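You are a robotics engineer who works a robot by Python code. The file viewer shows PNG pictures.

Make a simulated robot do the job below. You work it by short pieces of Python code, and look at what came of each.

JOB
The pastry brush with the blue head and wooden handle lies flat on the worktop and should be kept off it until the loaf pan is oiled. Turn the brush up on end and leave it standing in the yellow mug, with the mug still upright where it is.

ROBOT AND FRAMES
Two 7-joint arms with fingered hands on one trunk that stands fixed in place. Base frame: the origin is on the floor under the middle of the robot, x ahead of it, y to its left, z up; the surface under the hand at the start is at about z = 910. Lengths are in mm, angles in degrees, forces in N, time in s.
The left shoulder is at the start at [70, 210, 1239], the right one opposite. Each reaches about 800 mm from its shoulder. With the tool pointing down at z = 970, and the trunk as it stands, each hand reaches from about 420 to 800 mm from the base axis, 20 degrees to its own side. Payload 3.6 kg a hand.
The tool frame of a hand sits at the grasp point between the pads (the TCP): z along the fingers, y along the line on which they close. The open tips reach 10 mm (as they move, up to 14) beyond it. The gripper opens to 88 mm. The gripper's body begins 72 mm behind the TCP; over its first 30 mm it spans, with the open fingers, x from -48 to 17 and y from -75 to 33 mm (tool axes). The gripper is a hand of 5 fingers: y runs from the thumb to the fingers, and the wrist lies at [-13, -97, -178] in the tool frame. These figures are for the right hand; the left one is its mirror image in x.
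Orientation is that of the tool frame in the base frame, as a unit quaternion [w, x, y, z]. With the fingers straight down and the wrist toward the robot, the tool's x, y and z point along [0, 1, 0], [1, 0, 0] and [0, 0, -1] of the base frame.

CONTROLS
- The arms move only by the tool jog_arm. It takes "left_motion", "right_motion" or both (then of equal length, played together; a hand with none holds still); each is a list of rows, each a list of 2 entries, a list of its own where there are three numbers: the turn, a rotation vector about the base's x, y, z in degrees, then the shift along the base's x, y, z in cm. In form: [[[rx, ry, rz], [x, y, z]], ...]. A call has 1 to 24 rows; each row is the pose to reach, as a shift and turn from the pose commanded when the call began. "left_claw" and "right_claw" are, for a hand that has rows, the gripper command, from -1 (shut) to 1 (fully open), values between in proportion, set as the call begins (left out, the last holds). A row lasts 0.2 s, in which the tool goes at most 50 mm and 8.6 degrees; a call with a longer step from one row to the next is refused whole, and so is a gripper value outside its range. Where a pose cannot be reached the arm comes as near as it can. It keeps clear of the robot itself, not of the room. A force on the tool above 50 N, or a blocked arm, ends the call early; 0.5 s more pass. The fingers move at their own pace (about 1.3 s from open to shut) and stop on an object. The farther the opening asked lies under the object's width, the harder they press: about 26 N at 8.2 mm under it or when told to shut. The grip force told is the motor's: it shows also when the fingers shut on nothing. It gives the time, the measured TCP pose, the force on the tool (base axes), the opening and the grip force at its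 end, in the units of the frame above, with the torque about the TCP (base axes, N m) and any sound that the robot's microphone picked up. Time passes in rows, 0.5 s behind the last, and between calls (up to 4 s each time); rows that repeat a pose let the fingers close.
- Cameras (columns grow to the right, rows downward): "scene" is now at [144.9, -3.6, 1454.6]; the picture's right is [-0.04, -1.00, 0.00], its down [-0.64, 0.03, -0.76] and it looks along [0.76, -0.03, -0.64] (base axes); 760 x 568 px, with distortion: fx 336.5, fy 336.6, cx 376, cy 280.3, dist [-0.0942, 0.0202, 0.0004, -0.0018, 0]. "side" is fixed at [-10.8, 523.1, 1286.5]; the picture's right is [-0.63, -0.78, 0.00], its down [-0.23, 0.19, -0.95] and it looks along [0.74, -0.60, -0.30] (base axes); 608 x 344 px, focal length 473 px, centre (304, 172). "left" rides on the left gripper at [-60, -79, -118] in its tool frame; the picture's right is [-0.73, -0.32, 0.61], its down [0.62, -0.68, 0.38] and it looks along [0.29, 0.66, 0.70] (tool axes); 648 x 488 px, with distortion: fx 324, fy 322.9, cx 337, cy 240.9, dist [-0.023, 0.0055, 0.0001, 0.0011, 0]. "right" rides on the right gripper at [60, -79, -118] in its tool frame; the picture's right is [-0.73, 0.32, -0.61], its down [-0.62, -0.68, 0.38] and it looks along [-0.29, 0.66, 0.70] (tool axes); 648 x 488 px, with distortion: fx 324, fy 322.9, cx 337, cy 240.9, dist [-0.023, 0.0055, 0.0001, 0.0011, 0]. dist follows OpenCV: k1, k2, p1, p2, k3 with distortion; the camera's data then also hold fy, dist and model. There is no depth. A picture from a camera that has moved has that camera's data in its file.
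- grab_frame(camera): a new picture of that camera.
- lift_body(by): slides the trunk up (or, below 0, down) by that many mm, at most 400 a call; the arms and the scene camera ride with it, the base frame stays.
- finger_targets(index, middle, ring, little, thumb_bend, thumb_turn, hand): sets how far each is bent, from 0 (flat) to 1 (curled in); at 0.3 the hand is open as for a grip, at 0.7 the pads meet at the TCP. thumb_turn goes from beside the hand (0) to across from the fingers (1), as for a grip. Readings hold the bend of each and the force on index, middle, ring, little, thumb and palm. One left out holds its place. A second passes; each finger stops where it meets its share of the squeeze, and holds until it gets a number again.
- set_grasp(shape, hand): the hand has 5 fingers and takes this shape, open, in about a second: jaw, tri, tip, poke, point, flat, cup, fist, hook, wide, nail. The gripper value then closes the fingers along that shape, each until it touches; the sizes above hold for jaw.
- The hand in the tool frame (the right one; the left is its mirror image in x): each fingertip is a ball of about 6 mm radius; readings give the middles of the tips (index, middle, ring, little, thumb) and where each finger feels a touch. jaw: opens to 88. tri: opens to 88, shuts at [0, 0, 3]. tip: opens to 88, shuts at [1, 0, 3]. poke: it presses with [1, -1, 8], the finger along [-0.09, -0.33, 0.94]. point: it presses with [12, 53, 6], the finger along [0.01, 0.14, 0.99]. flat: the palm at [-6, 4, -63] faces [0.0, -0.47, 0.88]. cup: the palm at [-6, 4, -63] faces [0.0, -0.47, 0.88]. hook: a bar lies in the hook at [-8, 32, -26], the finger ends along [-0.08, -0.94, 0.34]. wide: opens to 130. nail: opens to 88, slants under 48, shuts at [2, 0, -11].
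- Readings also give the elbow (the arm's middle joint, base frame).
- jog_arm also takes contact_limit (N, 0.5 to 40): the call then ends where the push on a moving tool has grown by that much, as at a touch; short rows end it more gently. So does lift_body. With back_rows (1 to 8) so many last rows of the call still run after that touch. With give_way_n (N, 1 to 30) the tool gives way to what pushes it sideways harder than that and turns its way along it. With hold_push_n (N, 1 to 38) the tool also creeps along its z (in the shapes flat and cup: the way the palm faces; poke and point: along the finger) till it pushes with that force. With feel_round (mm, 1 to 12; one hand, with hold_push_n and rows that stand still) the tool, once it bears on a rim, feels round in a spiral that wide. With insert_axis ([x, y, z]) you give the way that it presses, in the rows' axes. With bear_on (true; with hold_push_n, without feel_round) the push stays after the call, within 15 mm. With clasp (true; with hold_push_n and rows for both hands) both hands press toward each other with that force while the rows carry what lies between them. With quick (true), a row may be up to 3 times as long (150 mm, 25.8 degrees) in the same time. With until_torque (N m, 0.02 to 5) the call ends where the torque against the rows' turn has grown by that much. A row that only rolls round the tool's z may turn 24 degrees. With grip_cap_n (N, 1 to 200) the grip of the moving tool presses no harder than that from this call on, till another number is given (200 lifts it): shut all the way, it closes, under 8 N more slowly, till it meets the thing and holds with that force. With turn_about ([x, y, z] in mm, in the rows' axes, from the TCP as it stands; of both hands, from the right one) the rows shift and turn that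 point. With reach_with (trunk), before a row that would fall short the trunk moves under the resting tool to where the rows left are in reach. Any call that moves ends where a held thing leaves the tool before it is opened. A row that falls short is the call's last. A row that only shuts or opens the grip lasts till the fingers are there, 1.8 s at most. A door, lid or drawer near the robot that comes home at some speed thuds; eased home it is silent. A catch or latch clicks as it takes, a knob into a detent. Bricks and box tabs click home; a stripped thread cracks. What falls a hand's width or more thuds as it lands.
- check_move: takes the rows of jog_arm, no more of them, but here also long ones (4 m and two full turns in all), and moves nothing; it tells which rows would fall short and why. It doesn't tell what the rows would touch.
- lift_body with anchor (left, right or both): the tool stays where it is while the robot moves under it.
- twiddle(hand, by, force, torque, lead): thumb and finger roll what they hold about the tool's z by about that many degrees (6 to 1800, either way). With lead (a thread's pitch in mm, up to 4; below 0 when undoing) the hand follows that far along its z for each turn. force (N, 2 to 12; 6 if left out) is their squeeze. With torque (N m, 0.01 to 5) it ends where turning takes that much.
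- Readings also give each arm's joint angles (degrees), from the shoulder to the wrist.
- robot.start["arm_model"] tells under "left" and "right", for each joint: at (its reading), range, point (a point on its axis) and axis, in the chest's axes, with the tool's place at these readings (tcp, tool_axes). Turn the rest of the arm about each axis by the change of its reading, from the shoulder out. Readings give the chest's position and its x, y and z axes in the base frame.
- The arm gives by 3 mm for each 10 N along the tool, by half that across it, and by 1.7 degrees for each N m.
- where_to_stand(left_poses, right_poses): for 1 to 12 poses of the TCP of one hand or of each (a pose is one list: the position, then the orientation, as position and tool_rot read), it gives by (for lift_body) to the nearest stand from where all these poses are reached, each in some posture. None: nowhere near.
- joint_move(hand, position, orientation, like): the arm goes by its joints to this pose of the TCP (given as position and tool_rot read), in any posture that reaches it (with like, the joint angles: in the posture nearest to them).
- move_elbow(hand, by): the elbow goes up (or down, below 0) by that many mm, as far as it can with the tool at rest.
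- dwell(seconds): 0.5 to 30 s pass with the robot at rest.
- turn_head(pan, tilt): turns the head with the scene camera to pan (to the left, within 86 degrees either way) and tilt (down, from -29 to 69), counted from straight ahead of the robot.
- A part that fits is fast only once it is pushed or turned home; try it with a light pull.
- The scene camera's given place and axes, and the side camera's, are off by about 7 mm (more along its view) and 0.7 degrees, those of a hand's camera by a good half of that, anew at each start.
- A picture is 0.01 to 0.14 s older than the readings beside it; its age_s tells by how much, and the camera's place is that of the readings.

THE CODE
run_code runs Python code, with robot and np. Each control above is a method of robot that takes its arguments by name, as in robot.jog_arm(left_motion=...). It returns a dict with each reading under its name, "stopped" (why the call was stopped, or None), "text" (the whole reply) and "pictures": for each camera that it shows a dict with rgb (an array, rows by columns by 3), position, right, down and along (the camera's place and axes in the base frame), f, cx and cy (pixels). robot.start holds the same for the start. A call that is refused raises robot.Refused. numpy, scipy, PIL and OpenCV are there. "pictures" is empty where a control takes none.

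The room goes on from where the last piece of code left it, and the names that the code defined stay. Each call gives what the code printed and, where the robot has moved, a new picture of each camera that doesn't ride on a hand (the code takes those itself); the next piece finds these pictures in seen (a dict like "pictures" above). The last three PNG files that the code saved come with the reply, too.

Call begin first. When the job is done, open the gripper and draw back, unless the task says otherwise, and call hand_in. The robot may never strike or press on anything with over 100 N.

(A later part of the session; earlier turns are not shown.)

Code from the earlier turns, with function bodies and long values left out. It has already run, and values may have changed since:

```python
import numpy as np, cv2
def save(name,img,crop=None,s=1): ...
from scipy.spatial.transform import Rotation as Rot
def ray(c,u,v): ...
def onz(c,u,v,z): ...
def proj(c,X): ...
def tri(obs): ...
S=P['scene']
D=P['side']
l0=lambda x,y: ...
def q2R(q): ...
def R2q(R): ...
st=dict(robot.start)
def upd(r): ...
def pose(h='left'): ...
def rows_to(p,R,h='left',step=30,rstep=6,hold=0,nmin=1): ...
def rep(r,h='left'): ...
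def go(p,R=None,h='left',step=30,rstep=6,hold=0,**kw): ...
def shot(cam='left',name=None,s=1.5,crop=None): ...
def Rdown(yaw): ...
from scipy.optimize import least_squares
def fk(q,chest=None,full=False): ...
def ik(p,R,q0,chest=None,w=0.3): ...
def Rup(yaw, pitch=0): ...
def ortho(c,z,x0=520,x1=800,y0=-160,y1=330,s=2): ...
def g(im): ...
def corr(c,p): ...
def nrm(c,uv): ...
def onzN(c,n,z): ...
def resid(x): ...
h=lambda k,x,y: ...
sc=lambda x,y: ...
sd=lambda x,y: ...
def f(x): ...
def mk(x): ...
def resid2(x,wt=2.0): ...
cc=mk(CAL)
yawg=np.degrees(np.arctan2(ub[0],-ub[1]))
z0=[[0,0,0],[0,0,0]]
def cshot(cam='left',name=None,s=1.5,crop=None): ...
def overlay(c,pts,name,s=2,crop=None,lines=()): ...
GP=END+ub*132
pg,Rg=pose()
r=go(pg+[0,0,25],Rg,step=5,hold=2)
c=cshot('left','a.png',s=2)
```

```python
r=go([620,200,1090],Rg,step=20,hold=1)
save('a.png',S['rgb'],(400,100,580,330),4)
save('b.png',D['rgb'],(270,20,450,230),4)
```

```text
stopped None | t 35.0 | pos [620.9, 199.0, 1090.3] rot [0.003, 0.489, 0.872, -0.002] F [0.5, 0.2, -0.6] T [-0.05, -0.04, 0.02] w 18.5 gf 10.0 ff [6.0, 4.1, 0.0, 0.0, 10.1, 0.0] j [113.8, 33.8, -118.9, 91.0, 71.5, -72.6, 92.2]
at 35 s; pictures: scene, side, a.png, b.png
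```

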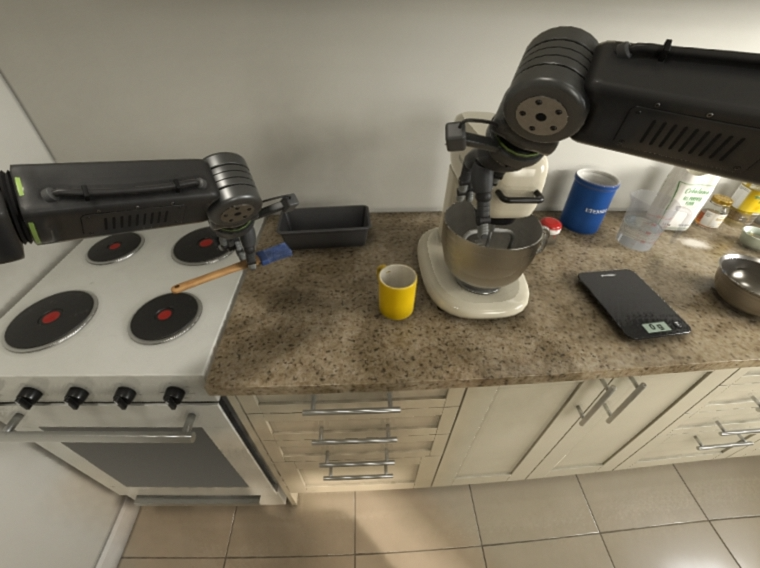

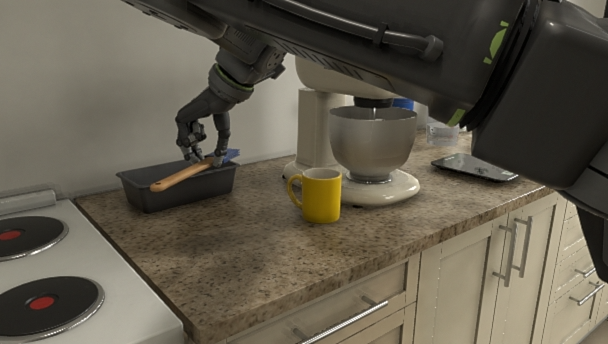

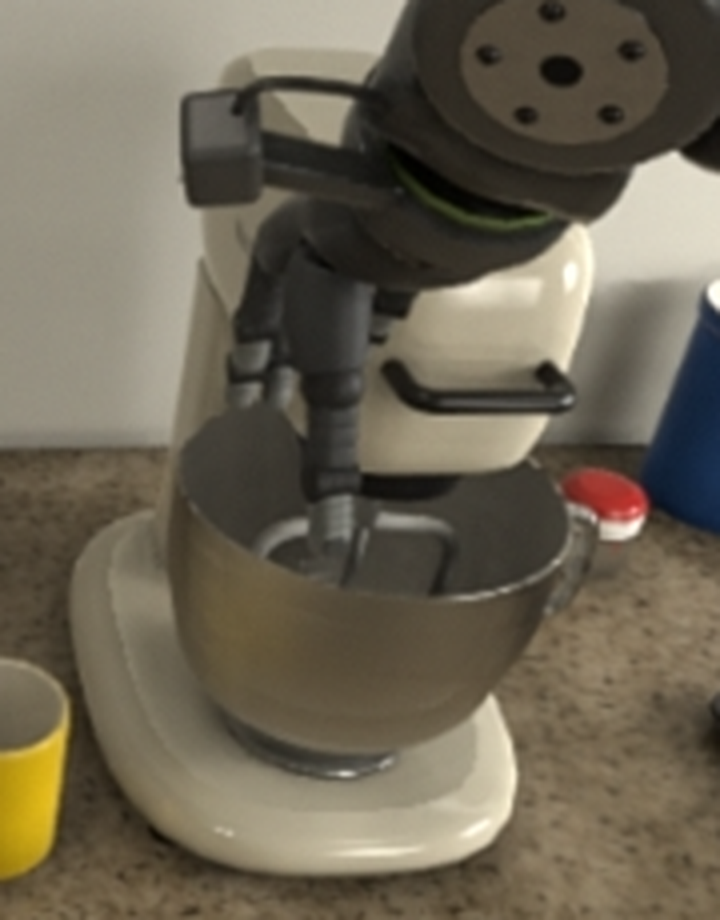

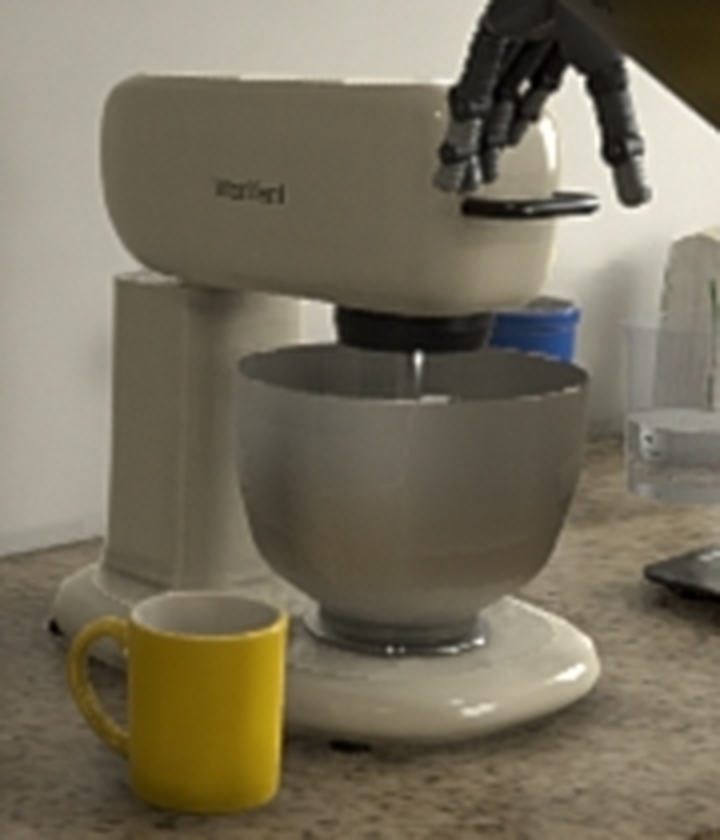

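```python
a_=lambda x,y:(cc['S'],400+x/4-.4,100+y/4-.4);b_=lambda x,y:(cc['D'],270+x/4-.4,20+y/4-.4)
bp=[a_(*p) for p in [(180,470),(230,540),(320,582),(440,598),(530,580),(570,520),(215,415)]]+[b_(*p) for p in [(238,368),(300,392),(420,400),(540,395),(590,375),(300,348)]]
s=least_squares(lambda x:[np.linalg.norm(onz(*o,x[2])[:2]-x[:2])-x[3] for o in bp],[700,-240,1100,100]);print(s.x,s.fun);BOWL=s.x
for yaw,pit in ((-60,0),(-45,0),(-45,25),(-30,0),(-30,25),(-20,25),(-15,30)):
  for dz in (0,80):
    ch=np.array(st['chest position'])+[0,0,dz]
    for z in (1170,1040):
        R=Rup(yaw,pit);p=np.array([667,-73,z])+Rot.from_euler('z',yaw,degrees=True).apply([pit*1.2,0,0])
        q,e=ik(p,R,np.array([60,10,-70,80,60,0,50.]),ch);pts=fk(q,ch,True)[2]
        print(yaw,pit,dz,z,q,round(e,1),'elbow',pts[3],'wrist',pts[5])
```

```text
[ 716.9 -267.5 1100.    96.7] [ 0.5  0.1  0.3  0.   0.9  1.4  3.1  1.4  2.7 -4.7 -2.1  1.9 -5.5]
-60 0 0 1170 [ 42.3   1.8 -36.   89.4  -6.5 -37.  119.8] 0.0 elbow [ 294.7  202.4 1027.2] wrist [ 494.2   32.6 1157.4]
-60 0 0 1040 [ 44.6  11.7 -59.9  76.7 139.3  28.3  -7.2] 0.0 elbow [ 295.5  247.3 1031.3] wrist [ 494.2   32.5 1027.4]
-60 0 80 1170 [ 33.2  -1.5 -32.2  83.  -12.7 -24.6 117.5] 0.0 elbow [ 259.   186.4 1075.8] wrist [ 494.2   32.6 1157.4]
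-60 0 80 1040 [ 38.8   5.9 -56.9  61.5 106.   21.8  20.3] 0.0 elbow [ 275.7  217.2 1088.7] wrist [ 494.2   32.5 1027.4]
-45 0 0 1170 [ 37.7  -9.1 -32.8  88.8 147.2  46.1 -51.7] 0.0 elbow [ 273.7  145.4 1015.9] wrist [ 472.7  -15.8 1157.4]
-45 0 0 1040 [ 36.5   0.9 -49.5  76.  129.3  41.2 -15.1] 0.0 elbow [ 268.4  192.2 1002.9] wrist [ 472.7  -15.8 1027.4]
-45 0 80 1170 [ 39.2   1.2 -47.9  82.4 138.7  45.3 -25.4] 0.0 elbow [ 279.6  194.3 1092.7] wrist [ 472.7  -15.8 1157.4]
-45 0 80 1040 [ 35.3  -1.2 -53.4  60.8 110.6  37.8   8.1] 0.0 elbow [ 261.6  180.2 1078.5] wrist [ 472.7  -15.8 1027.4]
-45 25 0 1170 [ 61.7  -3.  -49.4  78.2  -5.4 -71.2 122.9] 0.0 elbow [ 348.3  171.4 1110.5] wrist [ 502.   -45.  1233.7]
-45 25 0 1040 [ 46.6  -4.8 -47.9  71.8 -20.3 -56.7 127.4] 0.0 elbow [ 304.8  162.7 1043.8] wrist [ 502.   -45.  1103.7]
-45 25 80 1170 [ 51.2  -4.2 -47.8  75.7 -14.9 -62.8 124.2] 0.0 elbow [ 320.1  165.6 1143.2] wrist [ 502.   -45.  1233.7]
-45 25 80 1040 [ 41.4  -6.9 -47.6  60.9 -30.9 -45.8 136. ] 0.0 elbow [ 285.   151.3 1105. ] wrist [ 502.   -45.  1103.8]
-30 0 0 1170 [ 42.6 -11.4 -41.4  82.3 130.6  62.5 -34.4] 0.0 elbow [ 287.6  130.1 1034.7] wrist [ 464.6  -68.  1157.4]
-30 0 0 1040 [ 35.9  -8.6 -47.7  68.9 117.3  55.8 -11.3] 0.0 elbow [ 262.5  142.6 1007. ] wrist [ 464.6  -68.  1027.4]
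-30 0 80 1170 [ 37.6  -9.2 -45.2  75.6 122.9  57.9 -21.3] 0.0 elbow [ 269.5  140.5 1093.6] wrist [ 464.6  -68.  1157.4]
-30 0 80 1040 [ 36.3 -10.1 -52.7  52.  107.8  54.2   8.4] 0.0 elbow [ 261.   133.  1088.7] wrist [ 464.5  -68.  1027.4]
-30 25 0 1170 [ 57.2 -16.5 -38.6  70.1 -28.7 -77.9 123.6] 0.0 elbow [ 326.   105.3 1101.1] wrist [ 500.3  -88.6 1233.7]
-30 25 0 1040 [ 46.8 -13.7 -44.7  63.1 -35.8 -66.6 137. ] 0.0 elbow [ 298.6  117.1 1053. ] wrist [ 500.3  -88.6 1103.8]
-30 25 80 1170 [ 50.  -14.4 -42.4  67.4 -32.8 -71.3 131. ] 0.0 elbow [ 308.2  114.3 1147. ] wrist [ 500.3  -88.6 1233.8]
-30 25 80 1040 [ 42.3 -16.5 -42.5  50.6 -46.8 -56.2 147.3] 0.0 elbow [ 280.7  104.  1119.4] wrist [ 500.3  -88.6 1103.8]
-20 25 0 1170 [ 58.3 -23.  -34.6  61.6 -40.4 -81.  128.9] 1.3 elbow [ 318.1   74.6 1114. ] wrist [ 505.6 -116.1 1232.7]
-20 25 0 1040 [ 49.5 -19.8 -42.7  53.3 -43.6 -72.6 144.6] 0.0 elbow [ 299.    87.3 1071.6] wrist [ 505.6 -117.3 1103.8]
-20 25 80 1170 [ 51.8 -20.8 -39.3  58.3 -42.6 -76.2 137.6] 0.0 elbow [ 304.9   83.5 1163.1] wrist [ 505.6 -117.3 1233.8]
-20 25 80 1040 [ 47.9 -22.2 -43.7  37.4 129.5  63.8 -21.7] 0.0 elbow [ 289.9   75.  1149. ] wrist [ 505.6 -117.4 1103.7]
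-15 30 0 1170 [ 62.6 -23.  -35.1  55.  -37.5 -81.  130.5] 17.5 elbow [ 326.4   74.4 1132.5] wrist [ 521.6 -117.7 1235.5]
-15 30 0 1040 [ 58.3 -22.5 -47.5  41.3 -34.5 -78.  148.3] 0.0 elbow [ 315.2   72.6 1110.6] wrist [ 521.9 -134.4 1118. ]
-15 30 80 1170 [ 59.4 -23.  -41.5  47.6 -36.9 -81.  140.5] 1.9 elbow [ 318.3   72.1 1197.3] wrist [ 521.7 -132.3 1246.9]
-15 30 80 1040 [ 61.6 -23.  -72.3  25.2 164.   69.8 -14.2] 4.2 elbow [ 313.6   64.3 1196.9] wrist [ 518.9 -129.1 1119.1]
at 35 s; pictures: none, as the robot has not moved
```

```python
r=go([480,-175,1240],Rdown(0),h='right')
rows=rows_to([440,-330,1220],Rdown(45),h='right')
t=robot.check_move(right_motion=rows)['text'];print(t)
if t.startswith('every row'):
    r=go([440,-330,1220],Rdown(45),h='right')
    r=upd(robot.lift_body(by=70));rep(r)
    c=cshot('right','a.png')
```

```text
stopped None | t 36.8 | pos [477.8, -175.9, 1240.6] rot [0.0, 0.707, 0.708, -0.001] F [-0.3, -0.5, -0.1] T [0.01, -0.01, 0.0] w 87.7 gf 0.2 ff [0.1, 0.0, 0.1, 0.1, 0.0, 0.0] j [143.4, 49.8, -117.7, 118.2, 92.4, -71.9, 65.4]
every row is in reach
right fingertips at the last pose, as now bent (base frame): [[472.0, -292.0, 1218.0], [483.0, -301.0, 1217.0], [493.0, -311.0, 1220.0], [500.0, -321.0, 1236.0], [405.0, -365.0, 1219.0]]
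stopped None | t 39.6 | pos [440.7, -330.5, 1219.1] rot [-0.001, 0.385, 0.923, 0.0] F [-0.7, 0.4, 0.2] T [-0.02, -0.02, 0.02] w 87.7 gf 0.0 ff [0.1, 0.0, 0.1, 0.1, 0.1, 0.1] j [136.8, 81.3, -111.4, 108.2, 114.8, -75.7, -15.7]
stopped None | t 41.1 | pos [620.4, 197.9, 1160.3] rot [0.001, 0.488, 0.873, -0.001] F [-0.8, 0.2, -1.0] T [0.0, 0.01, -0.01] w 18.2 gf 9.6 ff [5.5, 3.9, 0.0, 0.0, 9.5, 0.0] j [114.0, 33.6, -119.4, 90.8, 71.8, -72.4, 92.2]
at 41 s; pictures: scene, side, a.png
```

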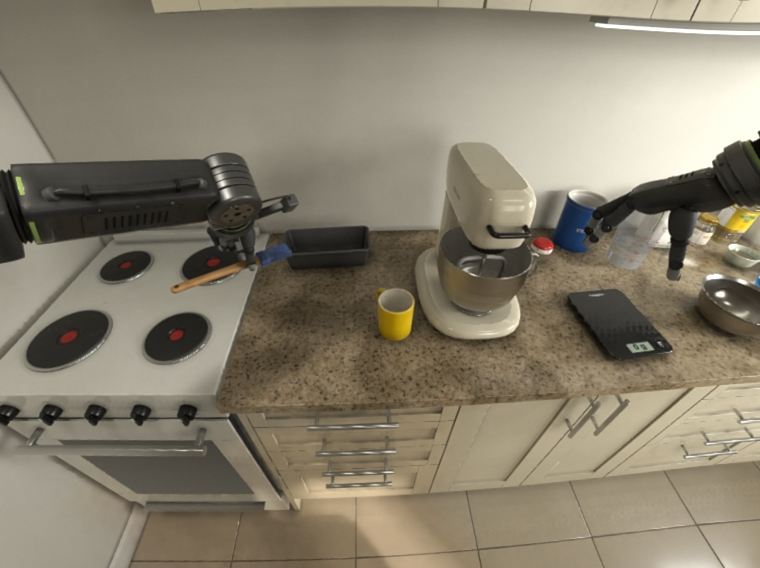

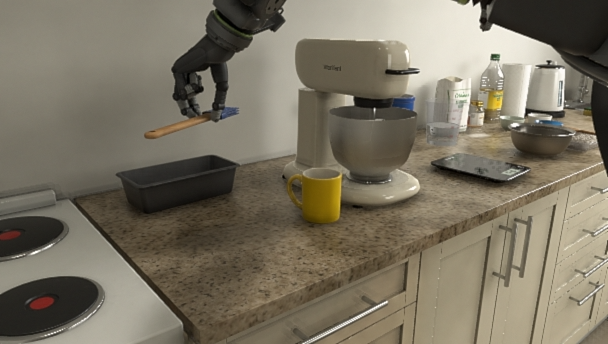

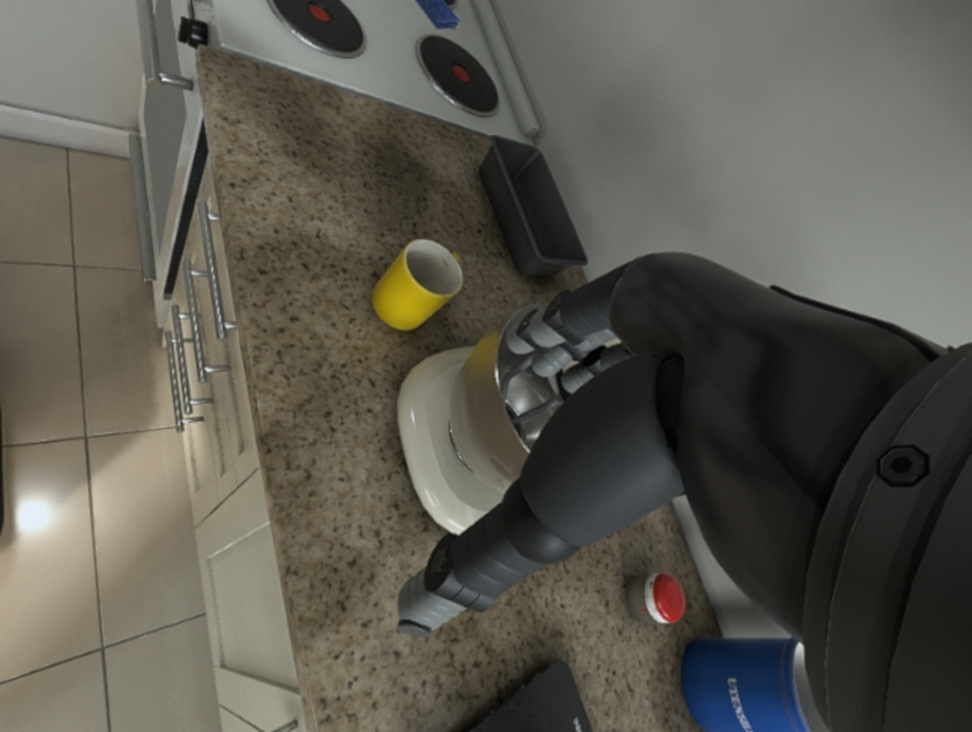

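```python
tp=[640,70,1175];tR=Rup(-42,18)
rows=rows_to(tp,tR,step=20,rstep=4)
t=robot.check_move(left_motion=rows)['text'];print(len(rows),t)
if t.startswith('every row'):
    r=go(tp,tR,step=20,rstep=4,hold=2);print(r['left_elbow'],r['left_fingertips'],r['left_touch'])
    c=cshot('left','a.png');cr=cshot('right','b.png')
```

```text
19 every row is in reach
left fingertips at the last pose, as now bent (base frame): [[655.0, 79.0, 1181.0], [650.0, 82.0, 1167.0], [594.0, 108.0, 1172.0], [589.0, 112.0, 1164.0], [632.0, 57.0, 1175.0]]
stopped None | t 46.2 | pos [642.3, 71.4, 1175.8] rot [0.547, 0.291, 0.756, -0.212] F [0.7, 0.3, -1.2] T [-0.01, -0.02, -0.01] w 17.1 gf 10.5 ff [5.6, 4.1, 0.1, 0.0, 9.2, 0.0] j [80.6, 38.8, -94.4, 108.8, 2.1, -66.0, 170.8]
[321.2, 381.8, 1263.2] [[-7.1, 15.1, 3.2], [6.7, 13.9, 3.3], [21.8, -3.5, -54.7], [31.1, -5.6, -59.0], [-0.2, -16.5, 2.6]] [[-7.1, 11.1, 3.1], [6.9, 10.1, 3.2], None, None, [-0.3, -13.3, 3.8]]
at 46 s; pictures: scene, side, a.png, b.png
```

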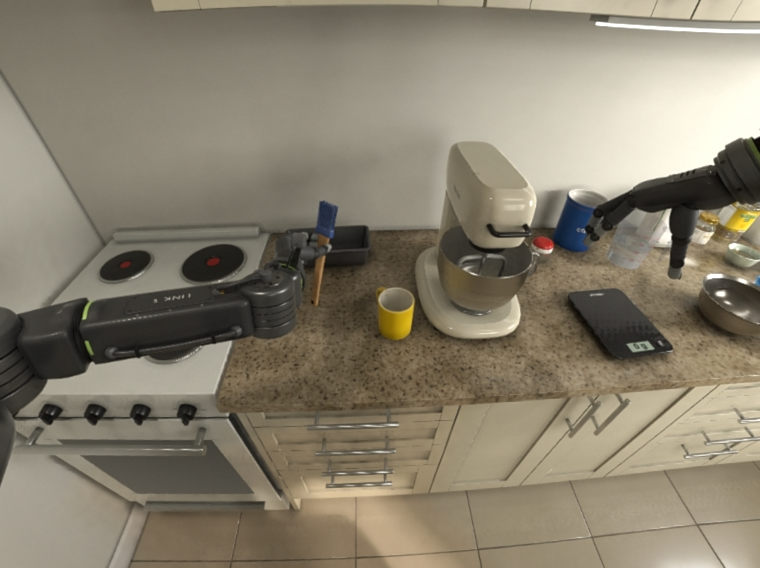

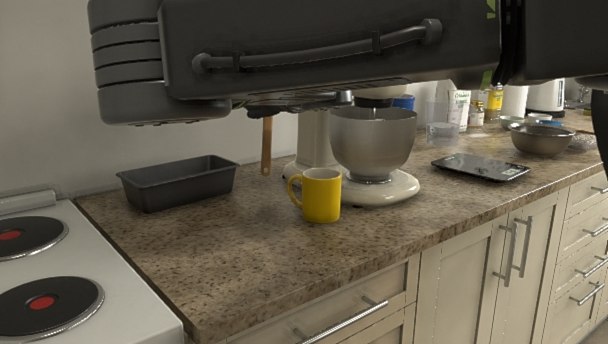

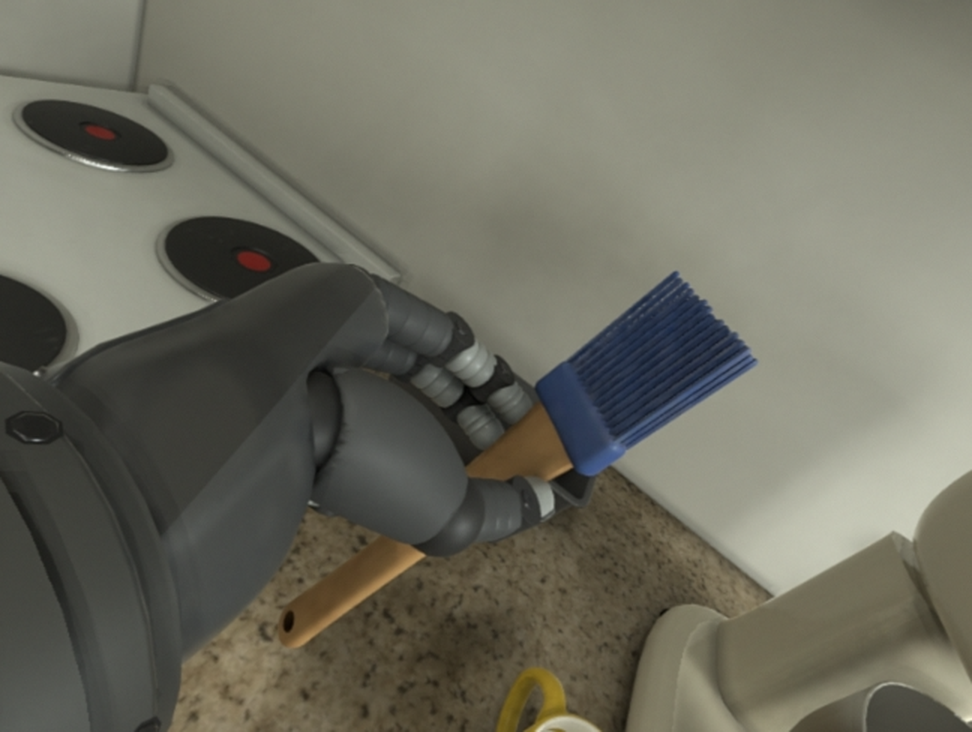

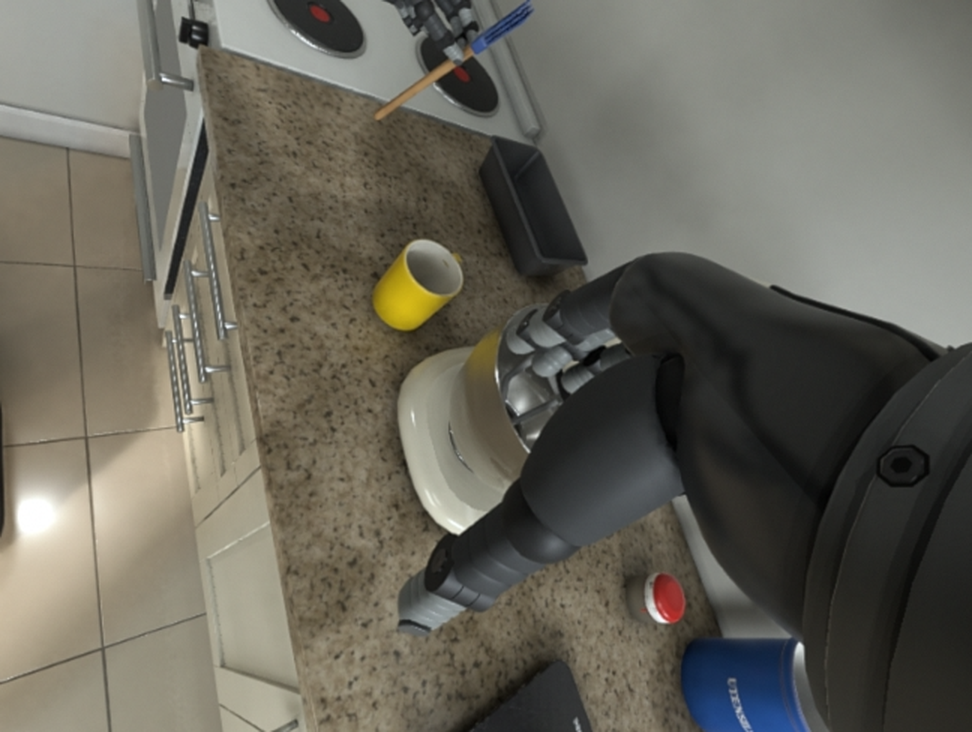

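```python
r=upd(robot.move_elbow(hand='left',by=-110));rep(r);print(r['left_elbow'])
c=cshot('left');cr=cshot('right');cs=cshot('scene');cd=cshot('side')
p,R=pose()
Et=np.array([132,-1,4.]);Ht=np.array([-74,0,4.])
ims=[]
for k in (c,cr,cs,cd):
    u=proj(k,p+R.apply(Et))[0];print(u)
    x0,y0=int(u[0])-25,int(u[1])-25
    im=cv2.resize(np.asarray(k['rgb'])[y0:y0+50,x0:x0+50],None,fx=6,fy=6,interpolation=cv2.INTER_CUBIC)
    cv2.circle(im,(int((u[0]-x0+.5)*6),int((u[1]-y0+.5)*6)),2,(0,255,0),-1);ims.append(im)
save('a.png',np.hstack(ims))
```

```text
stopped None | t 47.6 | pos [641.1, 71.9, 1175.6] rot [0.549, 0.289, 0.756, -0.209] F [0.5, 0.0, -0.8] T [0.01, 0.02, 0.0] w 11.2 gf 0.1 ff [0.1, 0.0, 0.1, 0.0, 0.0, 0.1] j [53.5, 33.9, -61.0, 108.6, -3.7, -65.9, 145.4]
[295.2, 360.0, 1159.9]
[188.6 424.3]
[252.5  76.8]
[313.4 306. ]
[266.  173.7]
at 48 s; pictures: scene, side, a.png
```

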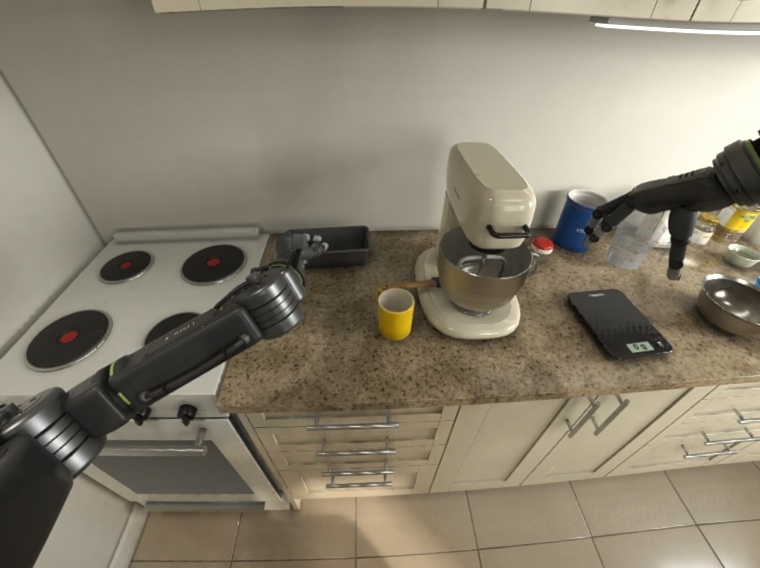

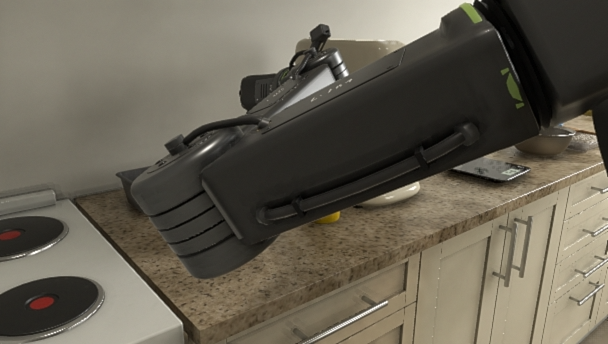

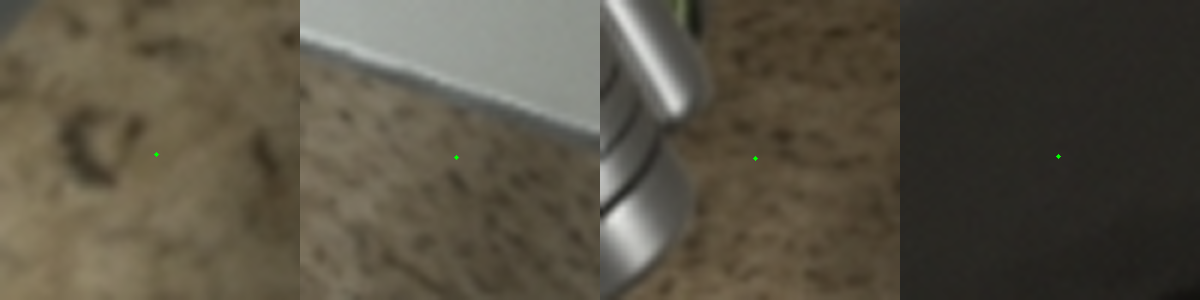

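```python
print(r['text'])
save('a.png',c['rgb'],s=1.5);save('b.png',cr['rgb'],(200,100,400,300),5);save('c.png',seen['scene']['rgb'],(340,220,540,360),5)
```

```text
time_s: 47.6
left_position: [641.1, 71.9, 1175.6]
left_tool_rot: [0.549, 0.289, 0.756, -0.209]
left_force: [0.5, 0.0, -0.8]
left_torque: [0.01, 0.02, 0.0]
left_gripper_width: 11.2
left_grip_force: 0.1
left_shape: tri
left_bend: [0.67, 0.68, 0.99, 1.0, 0.66, 1.0]
left_finger forces: [0.1, 0.0, 0.1, 0.0, 0.0, 0.1]
left_fingertips: [[-7.4, 9.9, 3.1], [7.2, 8.7, 2.3], [20.9, -4.8, -52.2], [30.3, -6.6, -56.2], [0.0, -9.5, 0.3]]
left_joint angles: [53.5, 33.9, -61.0, 108.6, -3.7, -65.9, 145.4]
left_elbow: [295.2, 360.0, 1159.9]
right_position: [440.3, -329.8, 1289.9]
right_tool_rot: [-0.001, 0.385, 0.923, 0.0]
right_force: [-0.4, 0.2, -1.0]
right_torque: [0.01, 0.01, 0.0]
right_gripper_width: 87.7
right_grip_force: 0.1
right_shape: jaw
right_bend: [0.3, 0.3, 0.3, 0.3, 0.3, 0.97]
right_finger forces: [0.0, 0.0, 0.0, 0.1, 0.0, 0.0]
right_fingertips: [[5.1, 49.6, 2.0], [-9.0, 49.9, 3.2], [-23.4, 50.0, -0.3], [-36.0, 47.7, -16.0], [-0.2, -50.1, 0.9]]
right_joint angles: [140.7, 81.0, -115.8, 108.0, 115.5, -75.2, -16.1]
right_elbow: [126.8, -508.7, 1356.7]
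trunk travel left (down, up): [-844.0, 96.0]
chest position: [4.0, -1.0, 1307.2]
chest axes: [[1.0, 0.0001, -0.0025], [-0.0001, 1.0, 0.0009], [0.0025, -0.0009, 1.0]]
head pan, tilt: [-2.5, 40.0]
heard: thud
at 48 s; pictures: a.png, b.png, c.png
```

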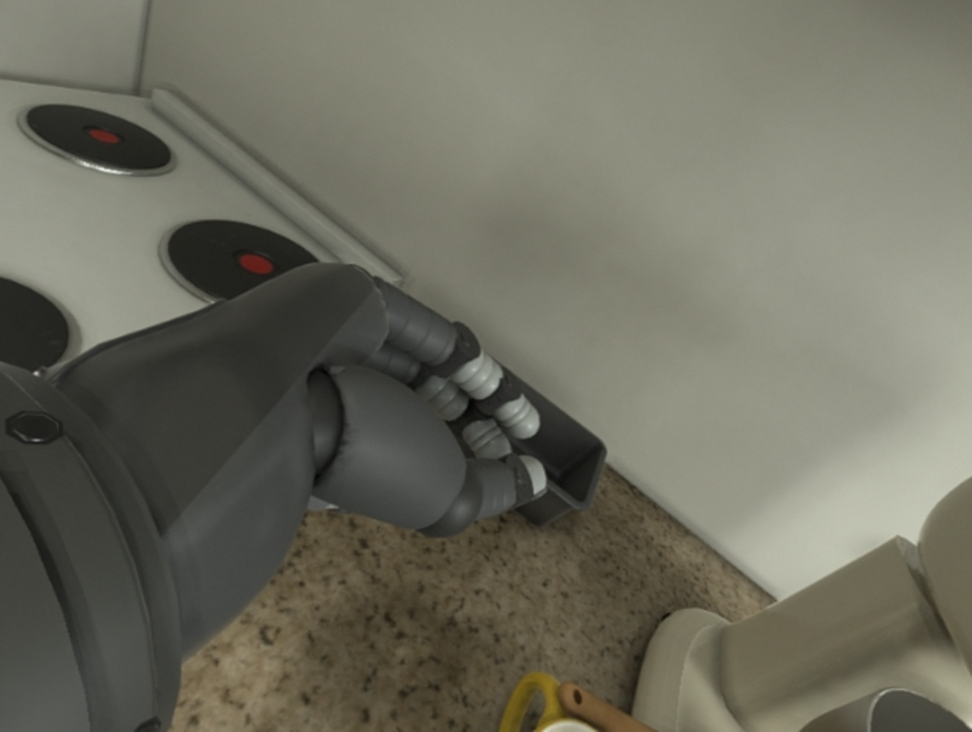

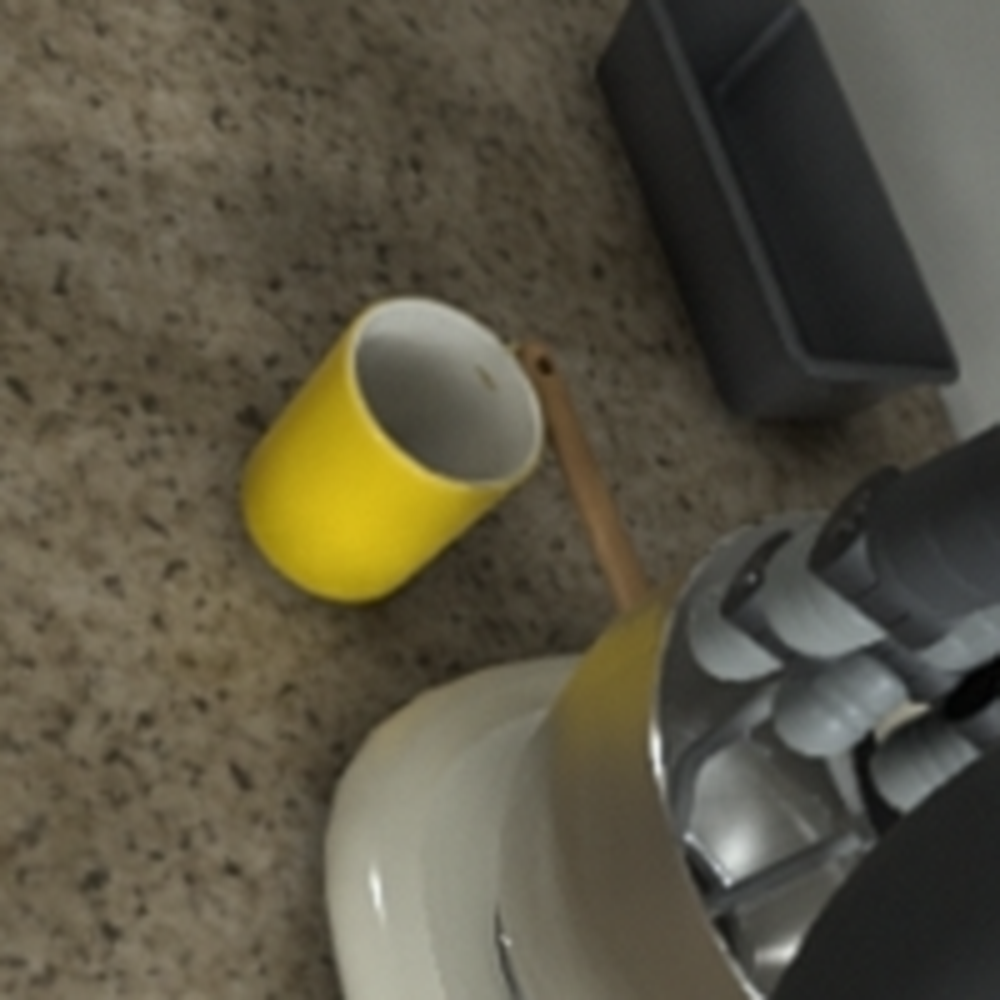

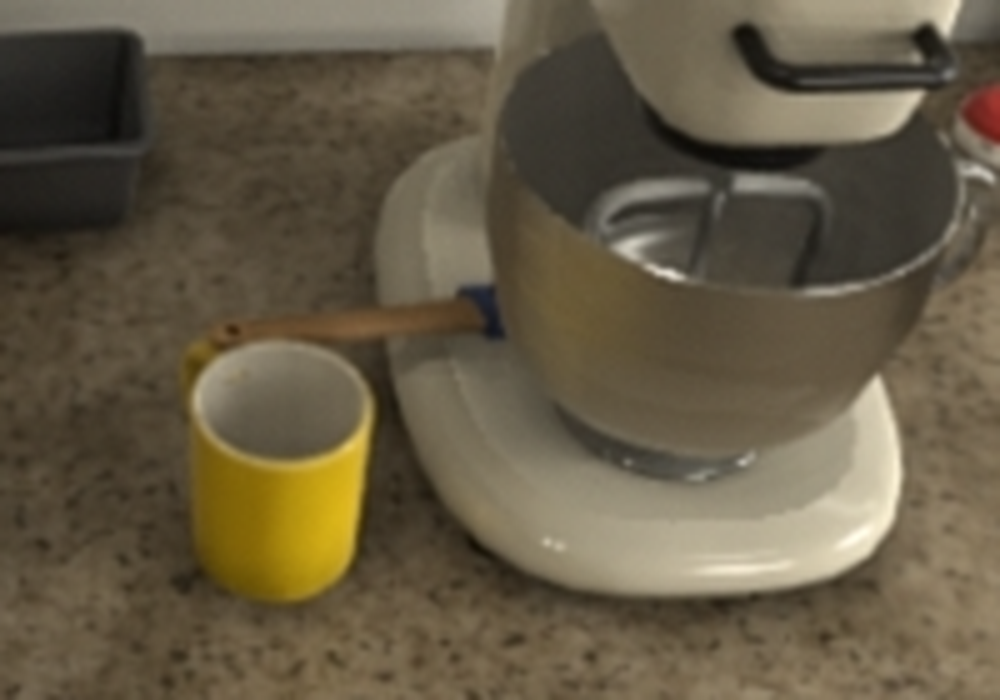

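```python
r=go([670,30,1150],Rdown(-30),step=20,rstep=5,left_claw=0.3,hold=1)
V1=cshot('left','a.png',s=2)
r=go([760,30,1120],Rdown(-60),step=20,rstep=5,hold=1)
V2=cshot('left','b.png',s=2)
```

```text
stopped None | t 52.7 | pos [669.5, 31.7, 1149.8] rot [-0.003, 0.867, 0.499, -0.002] F [-0.8, -0.7, 1.2] T [0.03, 0.02, 0.02] w 59.7 gf 0.1 ff [0.1, 0.1, 0.1, 0.0, 0.0, 0.0] j [90.8, 19.1, -88.0, 65.8, 78.0, -57.2, 19.8]
stopped None | t 54.3 | pos [721.3, 30.1, 1131.0] rot [0.0, 0.929, 0.369, -0.003] F [0.9, -0.2, 0.3] T [0.01, 0.04, -0.01] w 59.7 gf 0.1 ff [0.0, 0.1, 0.0, 0.0, 0.1, 0.1] j [88.1, -3.0, -75.5, 14.1, 95.7, -60.2, -35.2]
at 54 s; pictures: scene, side, a.png, b.png
```

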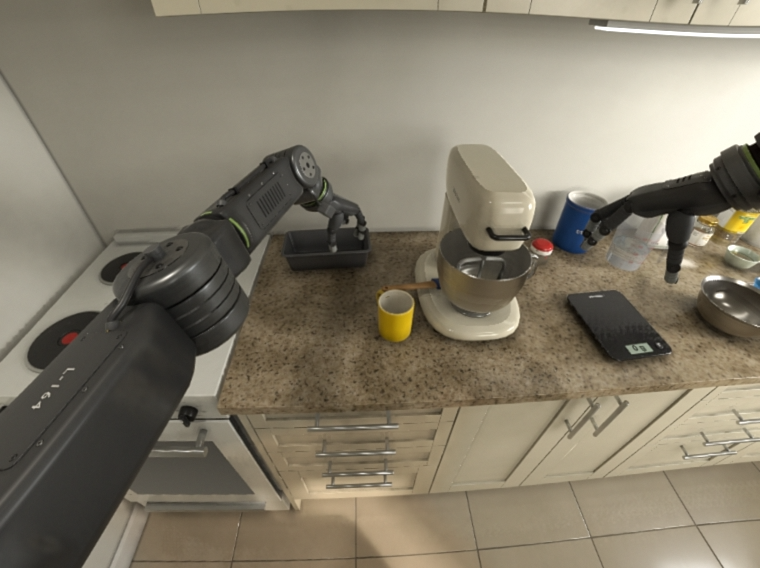

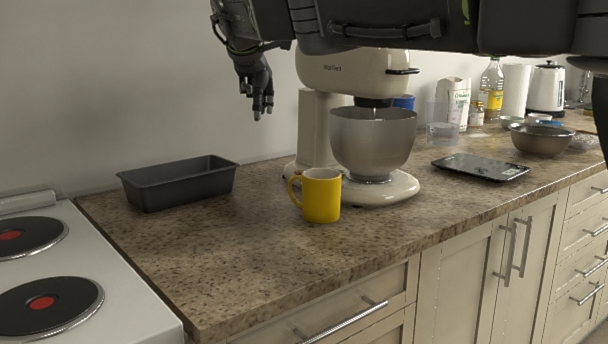

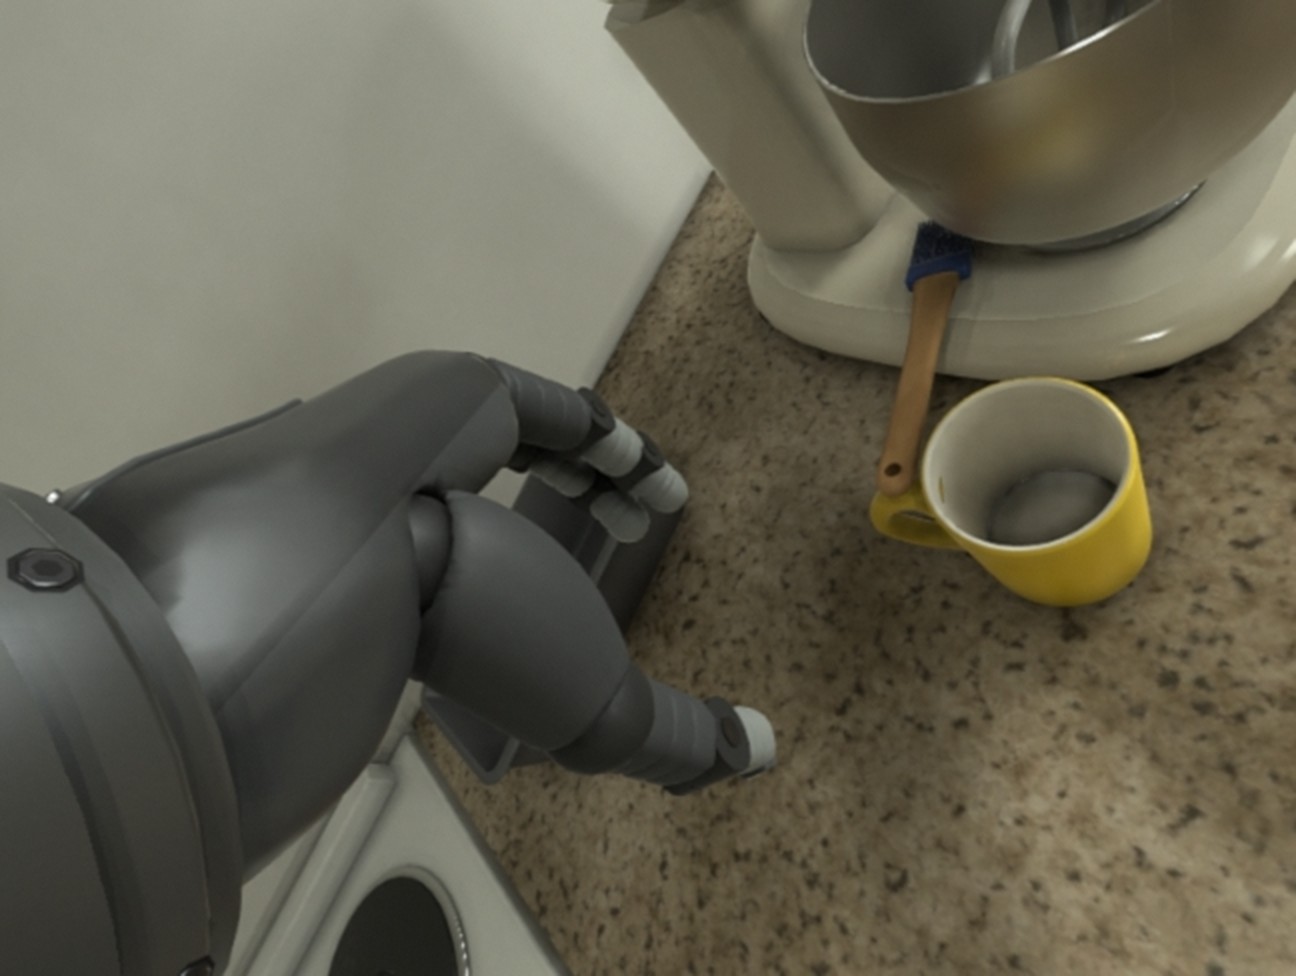

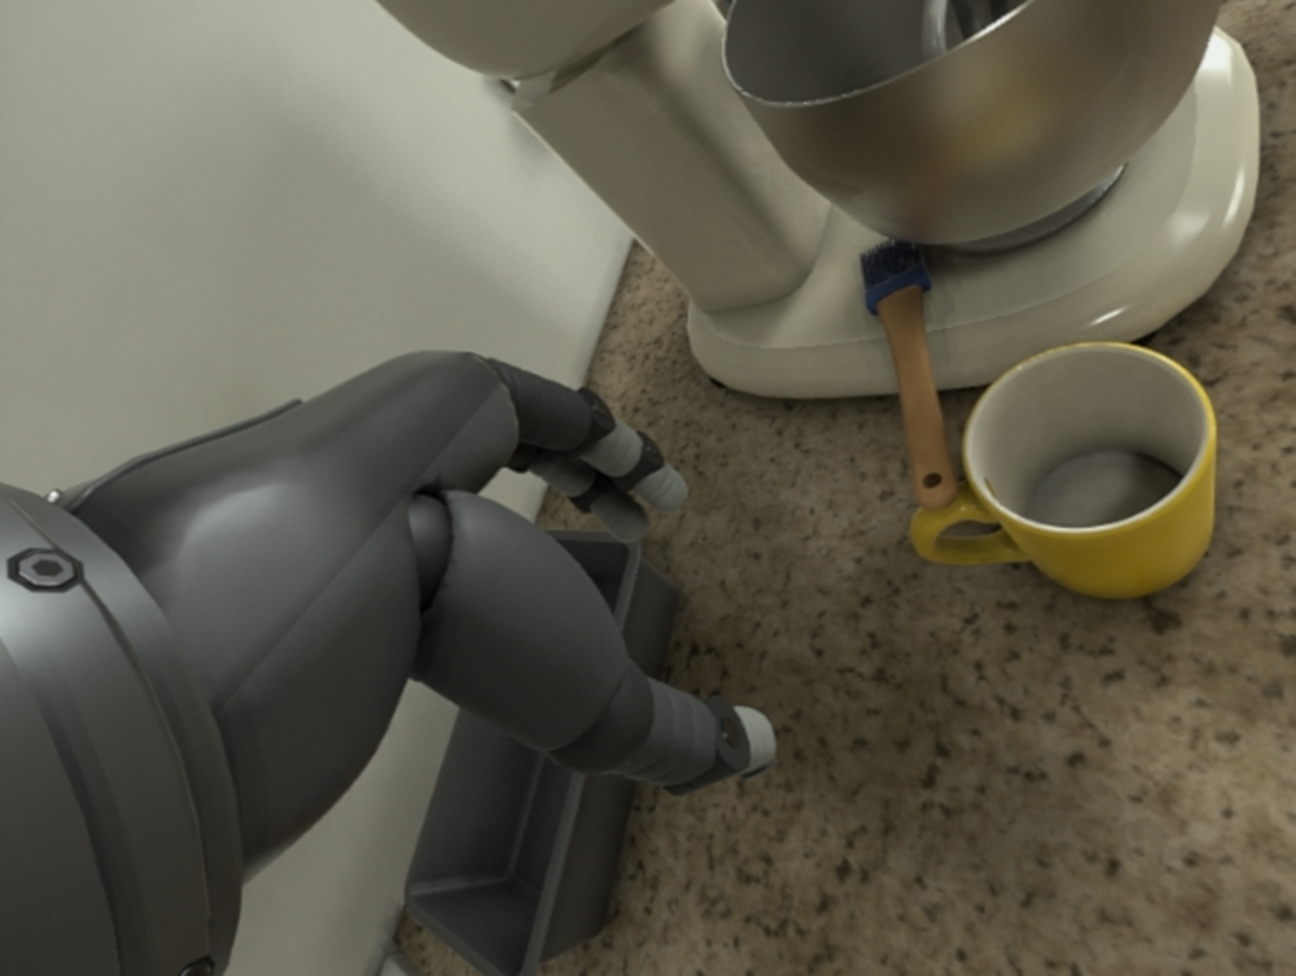

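```python
print(r['text'][-600:])
SS=cshot('scene');RR=cr
v1=lambda x,y:(V1,(x+.5)/2-.5,(y+.5)/2-.5);v2=lambda x,y:(V2,(x+.5)/2-.5,(y+.5)/2-.5)
rr=lambda x,y:(RR,200+(x+.5)/5-.5,100+(y+.5)/5-.5);ss=lambda x,y:(cs,340+(x+.5)/5-.5,220+(y+.5)/5-.5)
lc=lambda x,y:(c,(x+.5)/1.5-.5,(y+.5)/1.5-.5)
for n,o in dict(hole=[v1(894,469),v2(933,481),rr(545,366),ss(232,329),lc(578,697)],neck=[v1(936,274),v2(899,289),ss(478,312)],tipL=[v1(919,226),v2(860,255)],
   ferL=[v1(907,281),v2(867,303),ss(460,289)],ferR=[v1(970,268),v2(930,283)],colbase=[v1(770,250),v2(706,312)],coltop=[v1(606,24),v2(512,108)]).items():
    print(n,tri(o))
rp=[v1(*p) for p in [(923,465),(950,410),(1040,378),(1110,402),(1138,460),(1100,525),(1020,550),(950,528)]]+[v2(*p) for p in [(963,445),(1000,377),(1100,342),(1185,372),(1215,425),(1170,505),(1085,531),(1000,512)]]+[rr(*p) for p in [(350,350),(415,296),(500,340),(544,420),(480,487),(390,440)]]
s=least_squares(lambda x:[np.linalg.norm(onz(*o,x[2])[:2]-x[:2])-x[3] for o in rp],[678,-75,1005,40]);print(s.x,s.fun)
bp2=bp[:7]+[v1(*p) for p in [(805,35),(825,85),(880,101),(960,91),(1050,55),(1150,3)]]+[v2(*p) for p in [(724,45),(742,92),(800,104),(880,88),(960,48),(1025,3)]]
s=least_squares(lambda x:[np.linalg.norm(onz(*o,x[2])[:2]-x[:2])-x[3] for o in bp2],[700,-240,1100,100]);print(s.x,s.fun);BOWL=s.x
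```

```text
_grip_force: 0.0
right_shape: jaw
right_bend: [0.3, 0.3, 0.3, 0.3, 0.3, 0.97]
right_finger forces: [0.1, 0.1, 0.0, 0.1, 0.0, 0.0]
right_fingertips: [[5.1, 49.6, 2.0], [-9.0, 49.9, 3.2], [-23.4, 50.0, -0.3], [-36.0, 47.7, -16.0], [-0.2, -50.1, 0.9]]
right_joint angles: [140.7, 81.4, -116.1, 108.8, 115.0, -74.7, -15.8]
right_elbow: [124.5, -509.5, 1358.1]
left joints allow a turn about the tool's z of: [0.0, 0.0]
trunk travel left (down, up): [-850.0, 90.0]
chest position: [5.6, -1.7, 1314.1]
chest axes: [[1.0, 0.0, -0.0031], [0.0, 1.0, 0.001], [0.0031, -0.001, 1.0]]
head pan, tilt: [-2.5, 40.0]
hole (array([ 715.8,  -55. , 1003.9]), [1.1, 1.2, 2.7, 1.3, 0.3])
neck (array([ 766.5, -182.8,  967.8]), [0.3, 0.5, 0.9])
tipL (array([ 806.4, -229.4,  949.9]), [0.4, 0.4])
ferL (array([ 782.7, -176.3,  968.8]), [1.0, 1.1, 0.6])
ferR (array([ 759.1, -199.8,  949.3]), [1.0, 1.0])
colbase (array([ 931.4, -214.4,  941. ]), [1.4, 1.4])
coltop (array([ 945.4, -233.7, 1130.3]), [0.2, 0.2])
[ 666.2  -73.6 1005.9   38.7] [ 0.2  1.4  0.1  0.4  1.3  0.3 -1.4 -0.9  2.1  1.4 -0.4 -1.7 -0.8 -0.7
 -1.3  0.7  2.8  1.8 -1.7 -2.1 -1.8  0.2]
[ 721.4 -270.2 1098.5   98.4] [ 0.4  1.   1.5  0.6  0.4 -0.7  1.4 -0.6 -0.2 -0.8 -0.9 -2.7 -1.5 -0.3
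  0.  -0.   2.   1.  -0.7]
at 54 s; pictures: none, as the robot has not moved
```

```python
def cgo(p,R,h='left',step=30,rstep=6,hold=0,**kw):
    rows=rows_to(p,R,h,step,rstep,0)
    t=robot.check_move(**{h+'_motion':rows})['text']
    if not t.startswith('every row is in reach'):
        print('NOT MOVED:',t);raise RuntimeError('reach')
    return go(p,R,h,step,rstep,hold,**kw)
p,R=pose()
r=go(p+[-30,10,10],R,step=10)
r=cgo([600,290,1130],Rdown(-10))
r=upd(robot.set_grasp(shape='tri',hand='right'))
r=upd(robot.jog_arm(right_motion=[z0]*4,right_claw=38/44-1));rep(r,'right');print(r['right_fingertips'])
r=cgo([490,-120,1200],Rdown(22),h='right')
r=cgo([560,20,1090],Rdown(22),h='right')
```

```text
stopped None | t 55.8 | pos [689.8, 38.3, 1141.4] rot [0.0, 0.93, 0.367, -0.001] F [-0.6, -0.4, -0.1] T [0.05, 0.0, 0.0] w 59.7 gf 0.1 ff [0.1, 0.0, 0.0, 0.0, 0.1, 0.1] j [86.5, 14.7, -79.3, 49.9, 89.7, -59.1, -14.6]
stopped None | t 58.8 | pos [600.1, 291.3, 1131.4] rot [0.003, 0.765, 0.644, -0.001] F [0.0, -0.1, 0.0] T [0.0, 0.01, -0.01] w 59.7 gf 0.0 ff [0.1, 0.0, 0.1, 0.0, 0.0, 0.0] j [87.2, 60.3, -86.6, 94.8, 71.4, -57.4, 29.6]
stopped None | t 61.7 | pos [439.9, -330.5, 1290.4] rot [-0.001, 0.385, 0.923, 0.0] F [-0.7, 0.8, -0.2] T [0.02, 0.03, -0.03] w 37.3 gf 0.0 ff [0.0, 0.0, 0.1, 0.1, 0.1, 0.0] j [140.6, 81.3, -116.1, 108.5, 115.2, -74.8, -16.0]
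[[6.9, 25.1, 3.2], [-5.9, 25.1, 2.7], [-21.5, -6.0, -45.0], [-29.8, -7.0, -52.3], [-0.1, -24.9, 2.0]]
stopped None | t 64.8 | pos [489.6, -120.8, 1200.1] rot [0.0, 0.558, 0.83, 0.002] F [0.7, -0.3, 0.7] T [0.0, -0.01, 0.01] w 37.3 gf 0.0 ff [0.0, 0.0, 0.1, 0.0, 0.1, 0.0] j [127.8, 47.3, -121.2, 122.6, 78.2, -51.6, 58.4]
stopped None | t 66.8 | pos [560.0, 21.9, 1088.8] rot [0.002, 0.56, 0.828, -0.001] F [0.1, -0.6, 1.4] T [-0.01, 0.05, 0.01] w 37.3 gf 0.0 ff [0.0, 0.1, 0.1, 0.1, 0.0, 0.1] j [107.1, 16.2, -119.9, 96.4, 64.7, -46.4, 74.4]
at 67 s; pictures: scene, side
```

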